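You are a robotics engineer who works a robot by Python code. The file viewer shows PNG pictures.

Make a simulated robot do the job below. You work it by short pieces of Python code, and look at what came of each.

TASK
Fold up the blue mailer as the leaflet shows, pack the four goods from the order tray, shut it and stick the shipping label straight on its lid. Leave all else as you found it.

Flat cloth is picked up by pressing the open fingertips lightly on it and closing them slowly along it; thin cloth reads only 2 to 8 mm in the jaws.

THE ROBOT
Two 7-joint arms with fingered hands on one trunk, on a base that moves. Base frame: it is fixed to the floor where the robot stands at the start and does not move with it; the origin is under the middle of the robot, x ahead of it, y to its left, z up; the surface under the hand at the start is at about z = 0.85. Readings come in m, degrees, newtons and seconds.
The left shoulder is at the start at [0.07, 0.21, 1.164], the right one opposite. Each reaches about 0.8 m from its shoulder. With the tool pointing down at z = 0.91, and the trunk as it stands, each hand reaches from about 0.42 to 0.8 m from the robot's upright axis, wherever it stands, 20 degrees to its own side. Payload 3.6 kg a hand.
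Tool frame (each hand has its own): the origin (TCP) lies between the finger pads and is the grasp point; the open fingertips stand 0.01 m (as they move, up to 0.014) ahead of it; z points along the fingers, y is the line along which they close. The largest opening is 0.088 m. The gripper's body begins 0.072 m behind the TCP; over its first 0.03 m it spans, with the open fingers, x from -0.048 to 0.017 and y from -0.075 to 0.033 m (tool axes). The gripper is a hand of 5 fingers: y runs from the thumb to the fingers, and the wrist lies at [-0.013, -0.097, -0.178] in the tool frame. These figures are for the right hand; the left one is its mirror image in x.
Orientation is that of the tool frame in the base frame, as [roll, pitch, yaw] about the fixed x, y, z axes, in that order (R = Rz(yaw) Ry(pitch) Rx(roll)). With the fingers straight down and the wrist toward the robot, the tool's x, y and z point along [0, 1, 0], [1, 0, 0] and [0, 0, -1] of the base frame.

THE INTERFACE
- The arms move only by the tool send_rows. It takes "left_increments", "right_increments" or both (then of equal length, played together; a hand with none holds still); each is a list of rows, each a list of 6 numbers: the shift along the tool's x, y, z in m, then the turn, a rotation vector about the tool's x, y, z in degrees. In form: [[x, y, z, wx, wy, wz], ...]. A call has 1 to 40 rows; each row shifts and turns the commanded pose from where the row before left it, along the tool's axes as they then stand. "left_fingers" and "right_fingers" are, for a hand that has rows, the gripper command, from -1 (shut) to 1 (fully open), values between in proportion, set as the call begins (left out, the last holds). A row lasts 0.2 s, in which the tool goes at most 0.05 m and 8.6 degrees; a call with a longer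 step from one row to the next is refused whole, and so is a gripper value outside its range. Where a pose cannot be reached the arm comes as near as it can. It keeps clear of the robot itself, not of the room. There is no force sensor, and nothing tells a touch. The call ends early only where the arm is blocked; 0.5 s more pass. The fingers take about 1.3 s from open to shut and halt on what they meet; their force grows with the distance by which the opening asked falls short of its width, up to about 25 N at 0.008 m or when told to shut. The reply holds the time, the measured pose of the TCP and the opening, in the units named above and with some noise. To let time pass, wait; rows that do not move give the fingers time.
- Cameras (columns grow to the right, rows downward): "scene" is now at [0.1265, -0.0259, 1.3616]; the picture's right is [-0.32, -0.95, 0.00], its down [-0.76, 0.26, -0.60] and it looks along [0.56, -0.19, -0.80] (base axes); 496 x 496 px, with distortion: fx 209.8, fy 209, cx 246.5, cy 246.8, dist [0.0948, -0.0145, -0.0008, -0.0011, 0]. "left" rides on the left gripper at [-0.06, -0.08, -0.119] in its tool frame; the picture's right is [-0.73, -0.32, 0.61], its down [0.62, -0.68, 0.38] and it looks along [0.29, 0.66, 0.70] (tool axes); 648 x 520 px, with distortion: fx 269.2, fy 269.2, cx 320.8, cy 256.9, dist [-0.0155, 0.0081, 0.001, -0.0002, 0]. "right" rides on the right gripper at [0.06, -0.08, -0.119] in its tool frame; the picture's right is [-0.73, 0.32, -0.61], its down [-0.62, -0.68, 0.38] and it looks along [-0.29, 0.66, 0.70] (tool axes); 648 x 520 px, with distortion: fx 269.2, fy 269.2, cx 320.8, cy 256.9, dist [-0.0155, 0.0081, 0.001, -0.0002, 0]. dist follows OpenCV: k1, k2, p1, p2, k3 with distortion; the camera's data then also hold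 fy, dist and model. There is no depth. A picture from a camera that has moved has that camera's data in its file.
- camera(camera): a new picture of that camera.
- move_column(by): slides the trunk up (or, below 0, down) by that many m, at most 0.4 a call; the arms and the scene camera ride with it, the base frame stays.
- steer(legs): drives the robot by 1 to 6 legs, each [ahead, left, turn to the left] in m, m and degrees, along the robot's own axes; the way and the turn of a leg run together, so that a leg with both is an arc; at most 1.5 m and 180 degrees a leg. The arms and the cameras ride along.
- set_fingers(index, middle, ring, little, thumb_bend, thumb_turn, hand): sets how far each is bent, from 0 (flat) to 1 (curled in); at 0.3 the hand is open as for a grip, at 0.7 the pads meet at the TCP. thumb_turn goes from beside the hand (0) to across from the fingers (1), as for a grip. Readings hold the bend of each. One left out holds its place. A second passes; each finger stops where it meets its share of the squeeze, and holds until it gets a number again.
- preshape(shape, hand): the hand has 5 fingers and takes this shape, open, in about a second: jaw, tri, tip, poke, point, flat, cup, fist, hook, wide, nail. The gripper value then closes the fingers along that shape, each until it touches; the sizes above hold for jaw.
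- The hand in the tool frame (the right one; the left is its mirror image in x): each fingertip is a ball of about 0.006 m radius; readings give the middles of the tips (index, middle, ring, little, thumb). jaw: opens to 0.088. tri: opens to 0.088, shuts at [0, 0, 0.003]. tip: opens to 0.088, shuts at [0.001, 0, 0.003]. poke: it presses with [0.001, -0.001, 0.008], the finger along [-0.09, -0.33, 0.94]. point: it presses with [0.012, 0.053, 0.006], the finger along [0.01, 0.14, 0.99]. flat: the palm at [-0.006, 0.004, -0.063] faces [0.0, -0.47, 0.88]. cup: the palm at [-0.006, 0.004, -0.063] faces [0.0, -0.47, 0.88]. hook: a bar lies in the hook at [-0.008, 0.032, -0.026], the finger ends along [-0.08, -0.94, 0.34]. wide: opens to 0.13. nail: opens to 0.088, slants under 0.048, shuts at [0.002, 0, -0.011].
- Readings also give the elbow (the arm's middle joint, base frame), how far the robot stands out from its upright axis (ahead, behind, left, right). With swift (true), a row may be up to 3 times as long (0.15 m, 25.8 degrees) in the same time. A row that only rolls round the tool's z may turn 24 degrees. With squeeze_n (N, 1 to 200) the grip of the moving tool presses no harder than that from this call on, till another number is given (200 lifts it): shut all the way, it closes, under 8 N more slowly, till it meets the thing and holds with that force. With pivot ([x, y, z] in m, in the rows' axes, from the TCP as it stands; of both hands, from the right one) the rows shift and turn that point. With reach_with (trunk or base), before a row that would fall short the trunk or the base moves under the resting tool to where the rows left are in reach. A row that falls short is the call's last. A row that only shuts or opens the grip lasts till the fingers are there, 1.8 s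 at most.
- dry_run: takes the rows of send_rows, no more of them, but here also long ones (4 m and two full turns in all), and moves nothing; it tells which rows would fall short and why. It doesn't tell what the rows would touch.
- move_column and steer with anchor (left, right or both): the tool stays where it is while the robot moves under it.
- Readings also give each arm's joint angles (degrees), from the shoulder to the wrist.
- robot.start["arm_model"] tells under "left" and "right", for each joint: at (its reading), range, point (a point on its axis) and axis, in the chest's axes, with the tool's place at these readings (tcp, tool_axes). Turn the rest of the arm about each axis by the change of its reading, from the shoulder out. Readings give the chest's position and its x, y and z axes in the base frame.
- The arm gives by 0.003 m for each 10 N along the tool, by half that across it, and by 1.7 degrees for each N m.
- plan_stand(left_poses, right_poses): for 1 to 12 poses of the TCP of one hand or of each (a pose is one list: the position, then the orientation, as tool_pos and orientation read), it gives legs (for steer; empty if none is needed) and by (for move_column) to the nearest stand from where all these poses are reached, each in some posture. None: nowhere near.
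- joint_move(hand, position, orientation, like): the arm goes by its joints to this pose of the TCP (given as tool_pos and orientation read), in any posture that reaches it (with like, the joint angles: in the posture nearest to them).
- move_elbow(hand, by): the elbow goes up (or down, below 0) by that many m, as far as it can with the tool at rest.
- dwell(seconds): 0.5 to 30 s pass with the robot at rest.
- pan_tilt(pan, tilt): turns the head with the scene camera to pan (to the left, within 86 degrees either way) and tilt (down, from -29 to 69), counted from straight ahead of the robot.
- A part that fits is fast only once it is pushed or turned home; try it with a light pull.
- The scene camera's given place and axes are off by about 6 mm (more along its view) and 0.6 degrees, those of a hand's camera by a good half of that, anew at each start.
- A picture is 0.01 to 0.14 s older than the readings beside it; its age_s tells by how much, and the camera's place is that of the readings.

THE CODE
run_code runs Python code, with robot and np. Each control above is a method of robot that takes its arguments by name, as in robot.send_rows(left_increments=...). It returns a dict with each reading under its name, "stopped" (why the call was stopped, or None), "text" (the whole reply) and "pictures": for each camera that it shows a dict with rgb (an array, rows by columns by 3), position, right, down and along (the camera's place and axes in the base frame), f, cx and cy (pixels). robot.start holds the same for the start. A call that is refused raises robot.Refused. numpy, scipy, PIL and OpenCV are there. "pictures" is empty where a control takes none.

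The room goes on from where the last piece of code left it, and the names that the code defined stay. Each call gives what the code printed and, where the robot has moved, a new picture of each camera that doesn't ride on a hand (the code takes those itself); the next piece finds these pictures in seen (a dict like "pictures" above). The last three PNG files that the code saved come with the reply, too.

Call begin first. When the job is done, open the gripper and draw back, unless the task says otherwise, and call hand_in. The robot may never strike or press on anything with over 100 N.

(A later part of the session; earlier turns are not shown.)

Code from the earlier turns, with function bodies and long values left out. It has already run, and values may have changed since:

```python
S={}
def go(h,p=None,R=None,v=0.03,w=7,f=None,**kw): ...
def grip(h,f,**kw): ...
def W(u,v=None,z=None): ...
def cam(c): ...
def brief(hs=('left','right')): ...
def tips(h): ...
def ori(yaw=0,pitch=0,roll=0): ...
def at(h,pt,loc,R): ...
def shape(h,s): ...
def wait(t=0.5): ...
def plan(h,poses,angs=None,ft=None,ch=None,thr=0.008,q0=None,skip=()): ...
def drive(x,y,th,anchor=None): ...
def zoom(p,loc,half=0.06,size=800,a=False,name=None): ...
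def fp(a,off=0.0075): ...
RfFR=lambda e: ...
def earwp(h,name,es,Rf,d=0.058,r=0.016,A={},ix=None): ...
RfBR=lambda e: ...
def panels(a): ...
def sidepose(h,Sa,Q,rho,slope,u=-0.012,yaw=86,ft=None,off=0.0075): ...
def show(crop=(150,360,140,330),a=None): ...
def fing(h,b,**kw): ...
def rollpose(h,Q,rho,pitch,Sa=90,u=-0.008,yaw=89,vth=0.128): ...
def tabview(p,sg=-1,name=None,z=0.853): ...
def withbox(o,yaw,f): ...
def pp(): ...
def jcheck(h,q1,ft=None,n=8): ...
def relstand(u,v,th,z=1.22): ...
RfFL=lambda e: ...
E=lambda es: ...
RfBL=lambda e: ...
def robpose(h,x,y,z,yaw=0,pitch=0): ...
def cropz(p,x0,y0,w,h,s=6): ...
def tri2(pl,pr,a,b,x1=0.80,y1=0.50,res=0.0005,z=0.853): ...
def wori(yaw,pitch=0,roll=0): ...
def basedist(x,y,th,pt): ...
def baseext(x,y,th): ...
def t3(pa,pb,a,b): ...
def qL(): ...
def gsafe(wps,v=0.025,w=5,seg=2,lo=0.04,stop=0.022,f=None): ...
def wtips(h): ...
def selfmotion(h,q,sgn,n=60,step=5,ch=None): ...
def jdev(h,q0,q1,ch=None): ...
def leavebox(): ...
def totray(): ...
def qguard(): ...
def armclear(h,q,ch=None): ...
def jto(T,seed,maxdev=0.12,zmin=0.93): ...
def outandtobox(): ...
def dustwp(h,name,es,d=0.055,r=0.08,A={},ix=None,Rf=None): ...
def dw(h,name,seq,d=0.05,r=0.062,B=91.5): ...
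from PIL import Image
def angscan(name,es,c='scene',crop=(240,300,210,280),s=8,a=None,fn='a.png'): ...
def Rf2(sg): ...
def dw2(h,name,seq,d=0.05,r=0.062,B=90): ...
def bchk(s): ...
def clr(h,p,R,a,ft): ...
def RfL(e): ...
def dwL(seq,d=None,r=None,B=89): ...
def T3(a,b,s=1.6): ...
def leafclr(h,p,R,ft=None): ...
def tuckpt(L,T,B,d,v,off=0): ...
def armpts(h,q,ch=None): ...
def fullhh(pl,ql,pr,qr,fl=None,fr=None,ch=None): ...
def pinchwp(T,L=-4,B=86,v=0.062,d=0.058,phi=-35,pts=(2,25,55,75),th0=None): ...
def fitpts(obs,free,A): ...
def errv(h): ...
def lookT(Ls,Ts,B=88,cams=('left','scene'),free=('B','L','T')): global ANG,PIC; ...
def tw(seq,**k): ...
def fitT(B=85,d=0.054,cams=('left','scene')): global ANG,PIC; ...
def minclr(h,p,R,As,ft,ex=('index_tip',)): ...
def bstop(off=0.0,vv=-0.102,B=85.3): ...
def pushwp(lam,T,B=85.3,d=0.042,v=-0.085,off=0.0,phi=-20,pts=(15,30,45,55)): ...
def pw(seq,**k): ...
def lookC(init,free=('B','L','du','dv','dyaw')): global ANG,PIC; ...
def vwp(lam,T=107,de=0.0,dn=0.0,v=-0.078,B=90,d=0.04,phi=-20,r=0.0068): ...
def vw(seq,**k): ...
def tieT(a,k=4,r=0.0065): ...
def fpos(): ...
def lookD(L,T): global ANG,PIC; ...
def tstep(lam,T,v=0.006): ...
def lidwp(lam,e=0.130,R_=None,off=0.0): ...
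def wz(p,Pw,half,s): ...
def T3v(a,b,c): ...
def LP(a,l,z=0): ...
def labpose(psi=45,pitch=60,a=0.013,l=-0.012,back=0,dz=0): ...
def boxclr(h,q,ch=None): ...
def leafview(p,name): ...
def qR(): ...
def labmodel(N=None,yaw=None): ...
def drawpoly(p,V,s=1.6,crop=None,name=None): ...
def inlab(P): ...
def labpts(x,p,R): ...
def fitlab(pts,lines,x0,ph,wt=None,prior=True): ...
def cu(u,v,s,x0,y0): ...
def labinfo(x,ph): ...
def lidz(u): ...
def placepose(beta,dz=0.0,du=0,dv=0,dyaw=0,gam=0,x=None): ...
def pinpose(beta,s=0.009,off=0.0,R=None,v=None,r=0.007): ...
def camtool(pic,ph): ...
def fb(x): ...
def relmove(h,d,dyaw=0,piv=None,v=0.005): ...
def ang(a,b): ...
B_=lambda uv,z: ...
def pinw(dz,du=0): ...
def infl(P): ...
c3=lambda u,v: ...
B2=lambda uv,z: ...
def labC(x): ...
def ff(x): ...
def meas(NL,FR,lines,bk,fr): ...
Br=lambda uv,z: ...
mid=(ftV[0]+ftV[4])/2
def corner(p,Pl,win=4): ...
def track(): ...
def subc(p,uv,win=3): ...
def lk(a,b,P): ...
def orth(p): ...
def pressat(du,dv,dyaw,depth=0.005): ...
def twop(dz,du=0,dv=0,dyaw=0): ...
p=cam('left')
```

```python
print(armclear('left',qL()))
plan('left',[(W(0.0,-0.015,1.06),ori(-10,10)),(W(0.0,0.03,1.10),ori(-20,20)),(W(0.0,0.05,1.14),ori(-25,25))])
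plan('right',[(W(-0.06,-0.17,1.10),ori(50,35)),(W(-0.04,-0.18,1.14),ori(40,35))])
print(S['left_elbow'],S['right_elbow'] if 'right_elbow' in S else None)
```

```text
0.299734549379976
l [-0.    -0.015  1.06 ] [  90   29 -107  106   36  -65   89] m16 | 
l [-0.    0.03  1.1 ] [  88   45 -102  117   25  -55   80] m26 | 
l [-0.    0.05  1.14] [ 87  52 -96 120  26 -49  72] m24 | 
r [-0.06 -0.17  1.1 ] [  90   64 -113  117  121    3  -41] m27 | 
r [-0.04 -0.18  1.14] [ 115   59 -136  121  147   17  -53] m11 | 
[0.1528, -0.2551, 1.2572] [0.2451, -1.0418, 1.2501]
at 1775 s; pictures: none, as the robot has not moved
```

```python
go('left',W(0.0,-0.015,1.06),ori(-10,10),v=0.03,w=5)
go('left',W(0.0,0.03,1.11),ori(-20,20),v=0.03,w=5)
go('right',W(-0.05,-0.17,1.11),ori(50,35),v=0.03,w=5)
shape('left','jaw');shape('right','jaw')
grip('left',1);grip('right',1,squeeze_n=200)
brief()
print(armclear('left',qL()))
X,Y,T=S['robot x, y, heading'];print(X,Y,T, bchk((X,Y,T)), bchk((X-0.12*np.cos(np.radians(T)),Y-0.12*np.sin(np.radians(T)),T)))
pl=cam('left');pr=cam('right')
drawpoly(pl,None,1.5,None,'l1.png');drawpoly(pr,None,1.5,None,'r1.png');
```

```text
left [ 7.0000e-04 -1.3900e-02  1.0619e+00] op 0.0169 err [0.7 1.1 1.9] [-0.2  0.1 -0. ] q [ 84  31 -99 107  34 -68  84]
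left [0.0014 0.03   1.1119] op 0.0169 err [ 1.4 -0.   1.9] [ 0.1  0.1 -0.2] q [ 86  45 -98 118  27 -57  77]
right [-0.0504 -0.1663  1.11  ] op 0.0117 err [-0.4  3.7  0. ] [ 0.3 -0.  -0. ] q [  91   63 -113  116  127    3  -46]
left [0.0013 0.0303 1.1122] op 0.0879 err [1.3 0.3 2.2] [ 0.   0.1 -0.2] q [ 87  45 -98 118  27 -57  77]
right [-0.0503 -0.1663  1.1099] op 0.0861 err [-0.3  3.7 -0.1] [ 0.3 -0.   0.1] q [  91   63 -113  116  127    3  -46]
0.3025645413054085
-0.1004 -0.6493 16.1 ([0.144, 0.802], 0.121) ([0.264, 0.864], 0.003)
at 1781 s; pictures: scene, l1.png, r1.png
```

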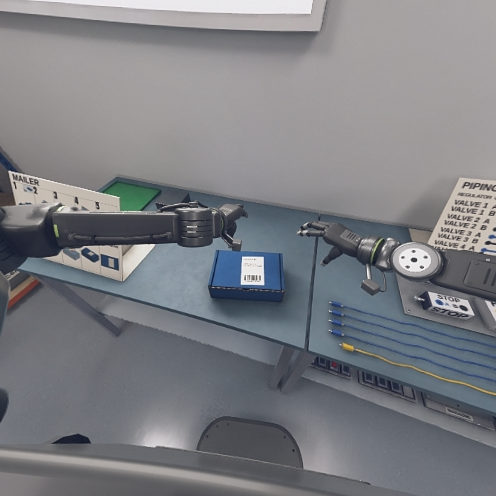

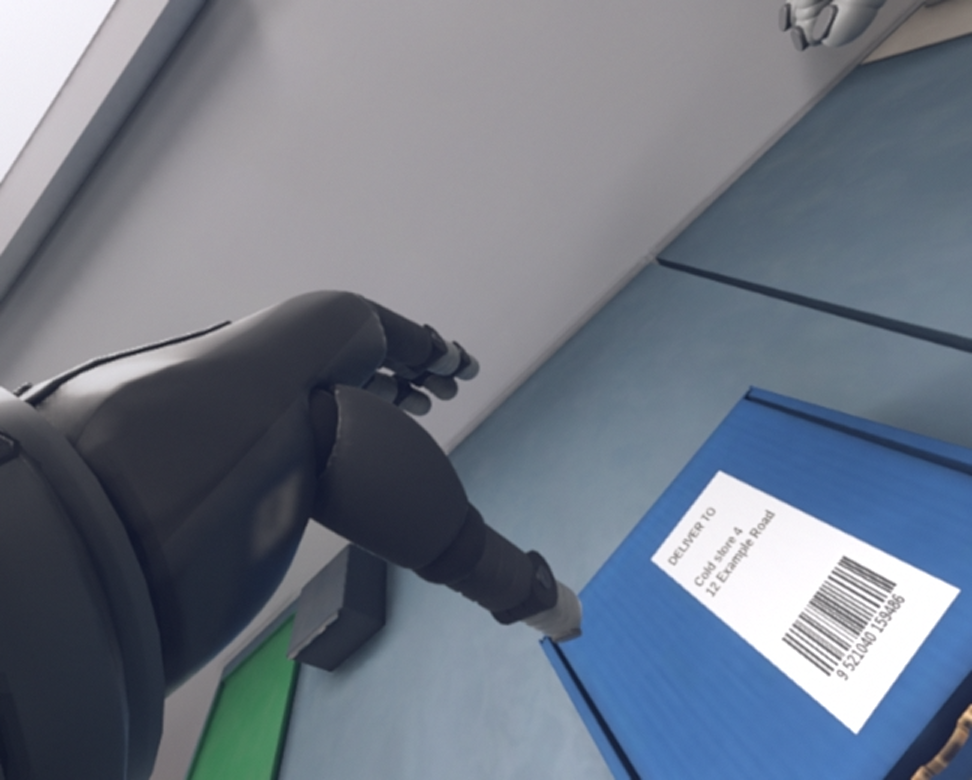

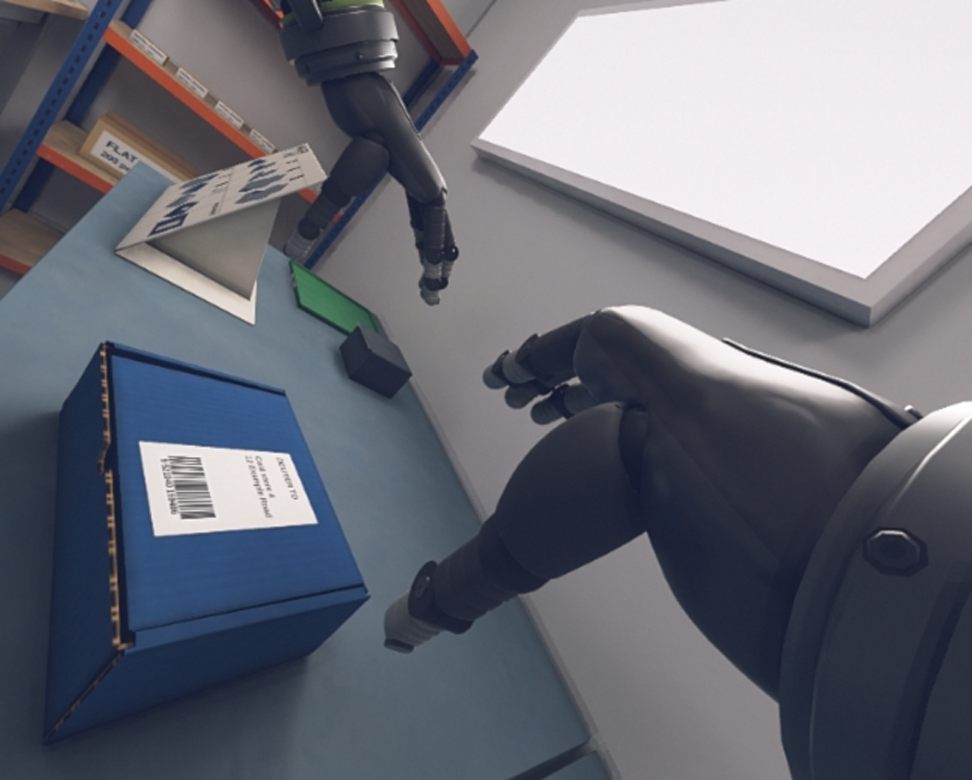

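```python
X,Y,T=S['robot x, y, heading']
drive(X-0.15*np.cos(np.radians(T)),Y-0.15*np.sin(np.radians(T)),T)
wait(15)
brief()
ps=cam('scene');pl=cam('left');pr=cam('right')
drawpoly(ps,None,2.4,(0,100,496,400),'s1.png');drawpoly(pl,None,1.5,None,'l1.png');drawpoly(pr,None,1.5,None,'r1.png');
```

```text
None [-0.2436, -0.6921, 16.4] []
left [-0.1482  0.0371  1.1114] op 0.0879 err [-0.3 -0.1  0.1] [ 0.1 -0.   0. ] q [ 86  45 -98 118  27 -57  77]
right [-0.2    -0.1607  1.1097] op 0.0861 err [-0.2  0.1  0.1] [0.  0.  0.1] q [  91   63 -113  116  127    3  -46]
Traceback (most recent call last):
  File "code316", line 6, in <module>
    drawpoly(ps,None,2.4,(0,100,496,400),'s1.png');drawpoly(pl,None,1.5,None,'l1.png');drawpoly(pr,None,1.5,None,'r1.png');
    ~~~~~~~~^^^^^^^^^^^^^^^^^^^^^^^^^^^^^^^^^^^^^^
  File "code277", line 18, in drawpoly
    if name: Image.fromarray(im).save(name)
             ~~~~~~~~~~~~~~~~~~~~~~~~^^^^^^
ValueError: cannot write empty image
at 1798 s; pictures: scene
```

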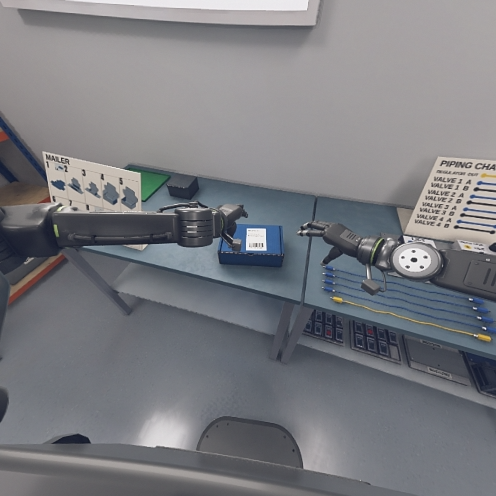

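```python
drawpoly(ps,None,2.4,(0,496,120,380),'s1.png');drawpoly(pl,None,1.5,None,'l1.png');drawpoly(pr,None,1.5,None,'r1.png');
```

```text
at 1798 s; pictures: s1.png, l1.png, r1.png
```

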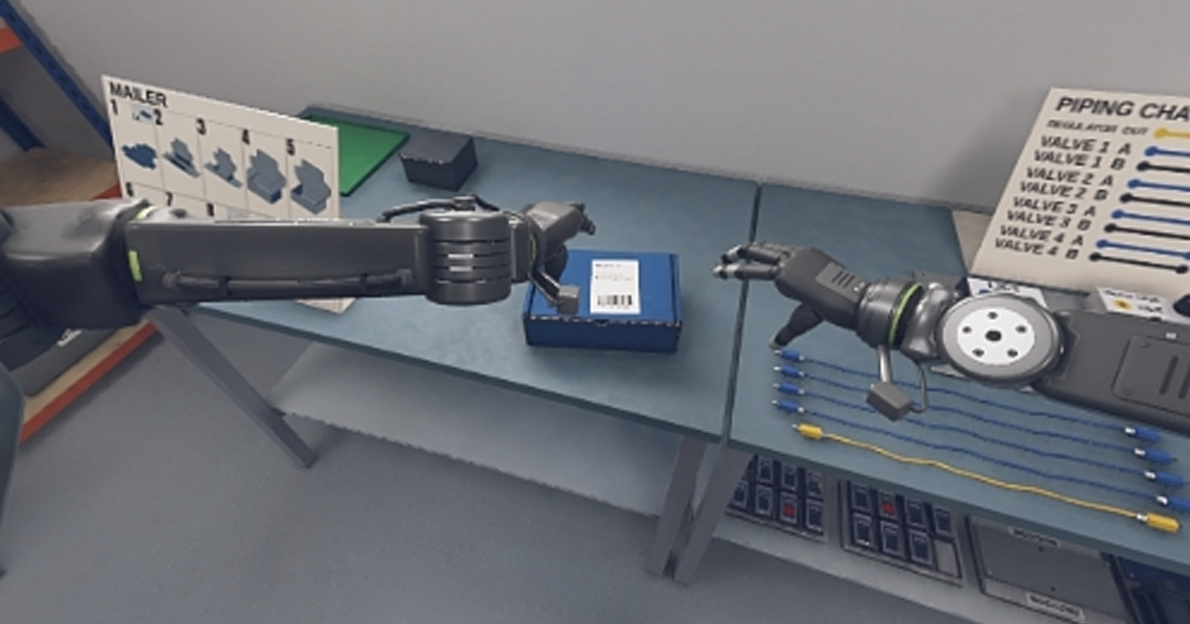

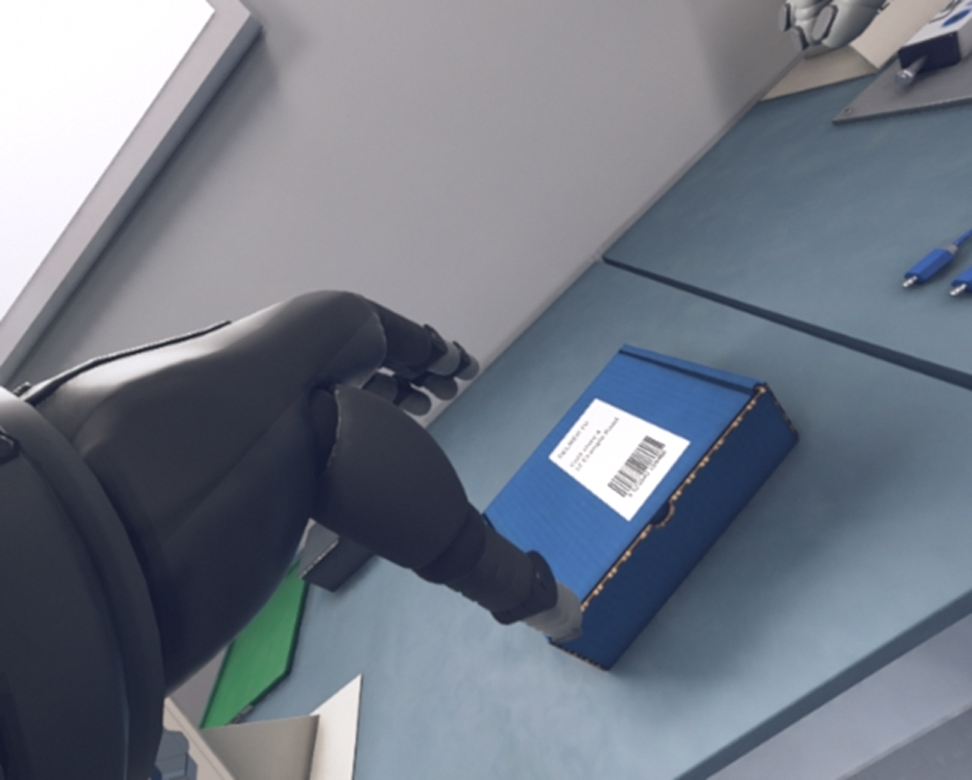

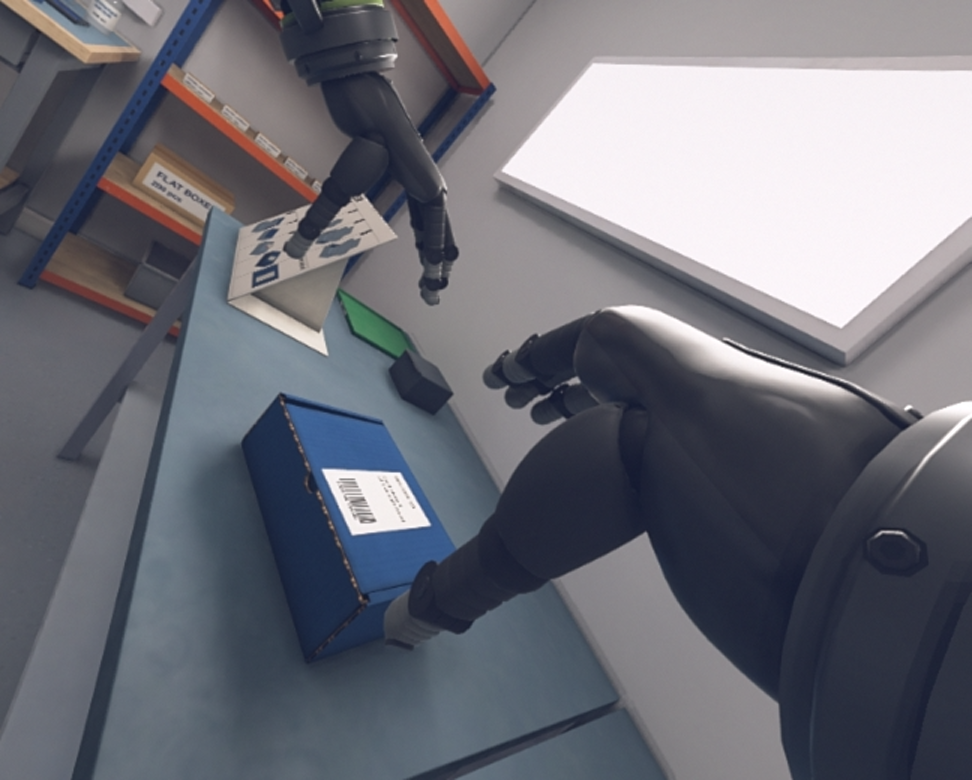

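Request:
hand_in()

```text
Handed in.
```

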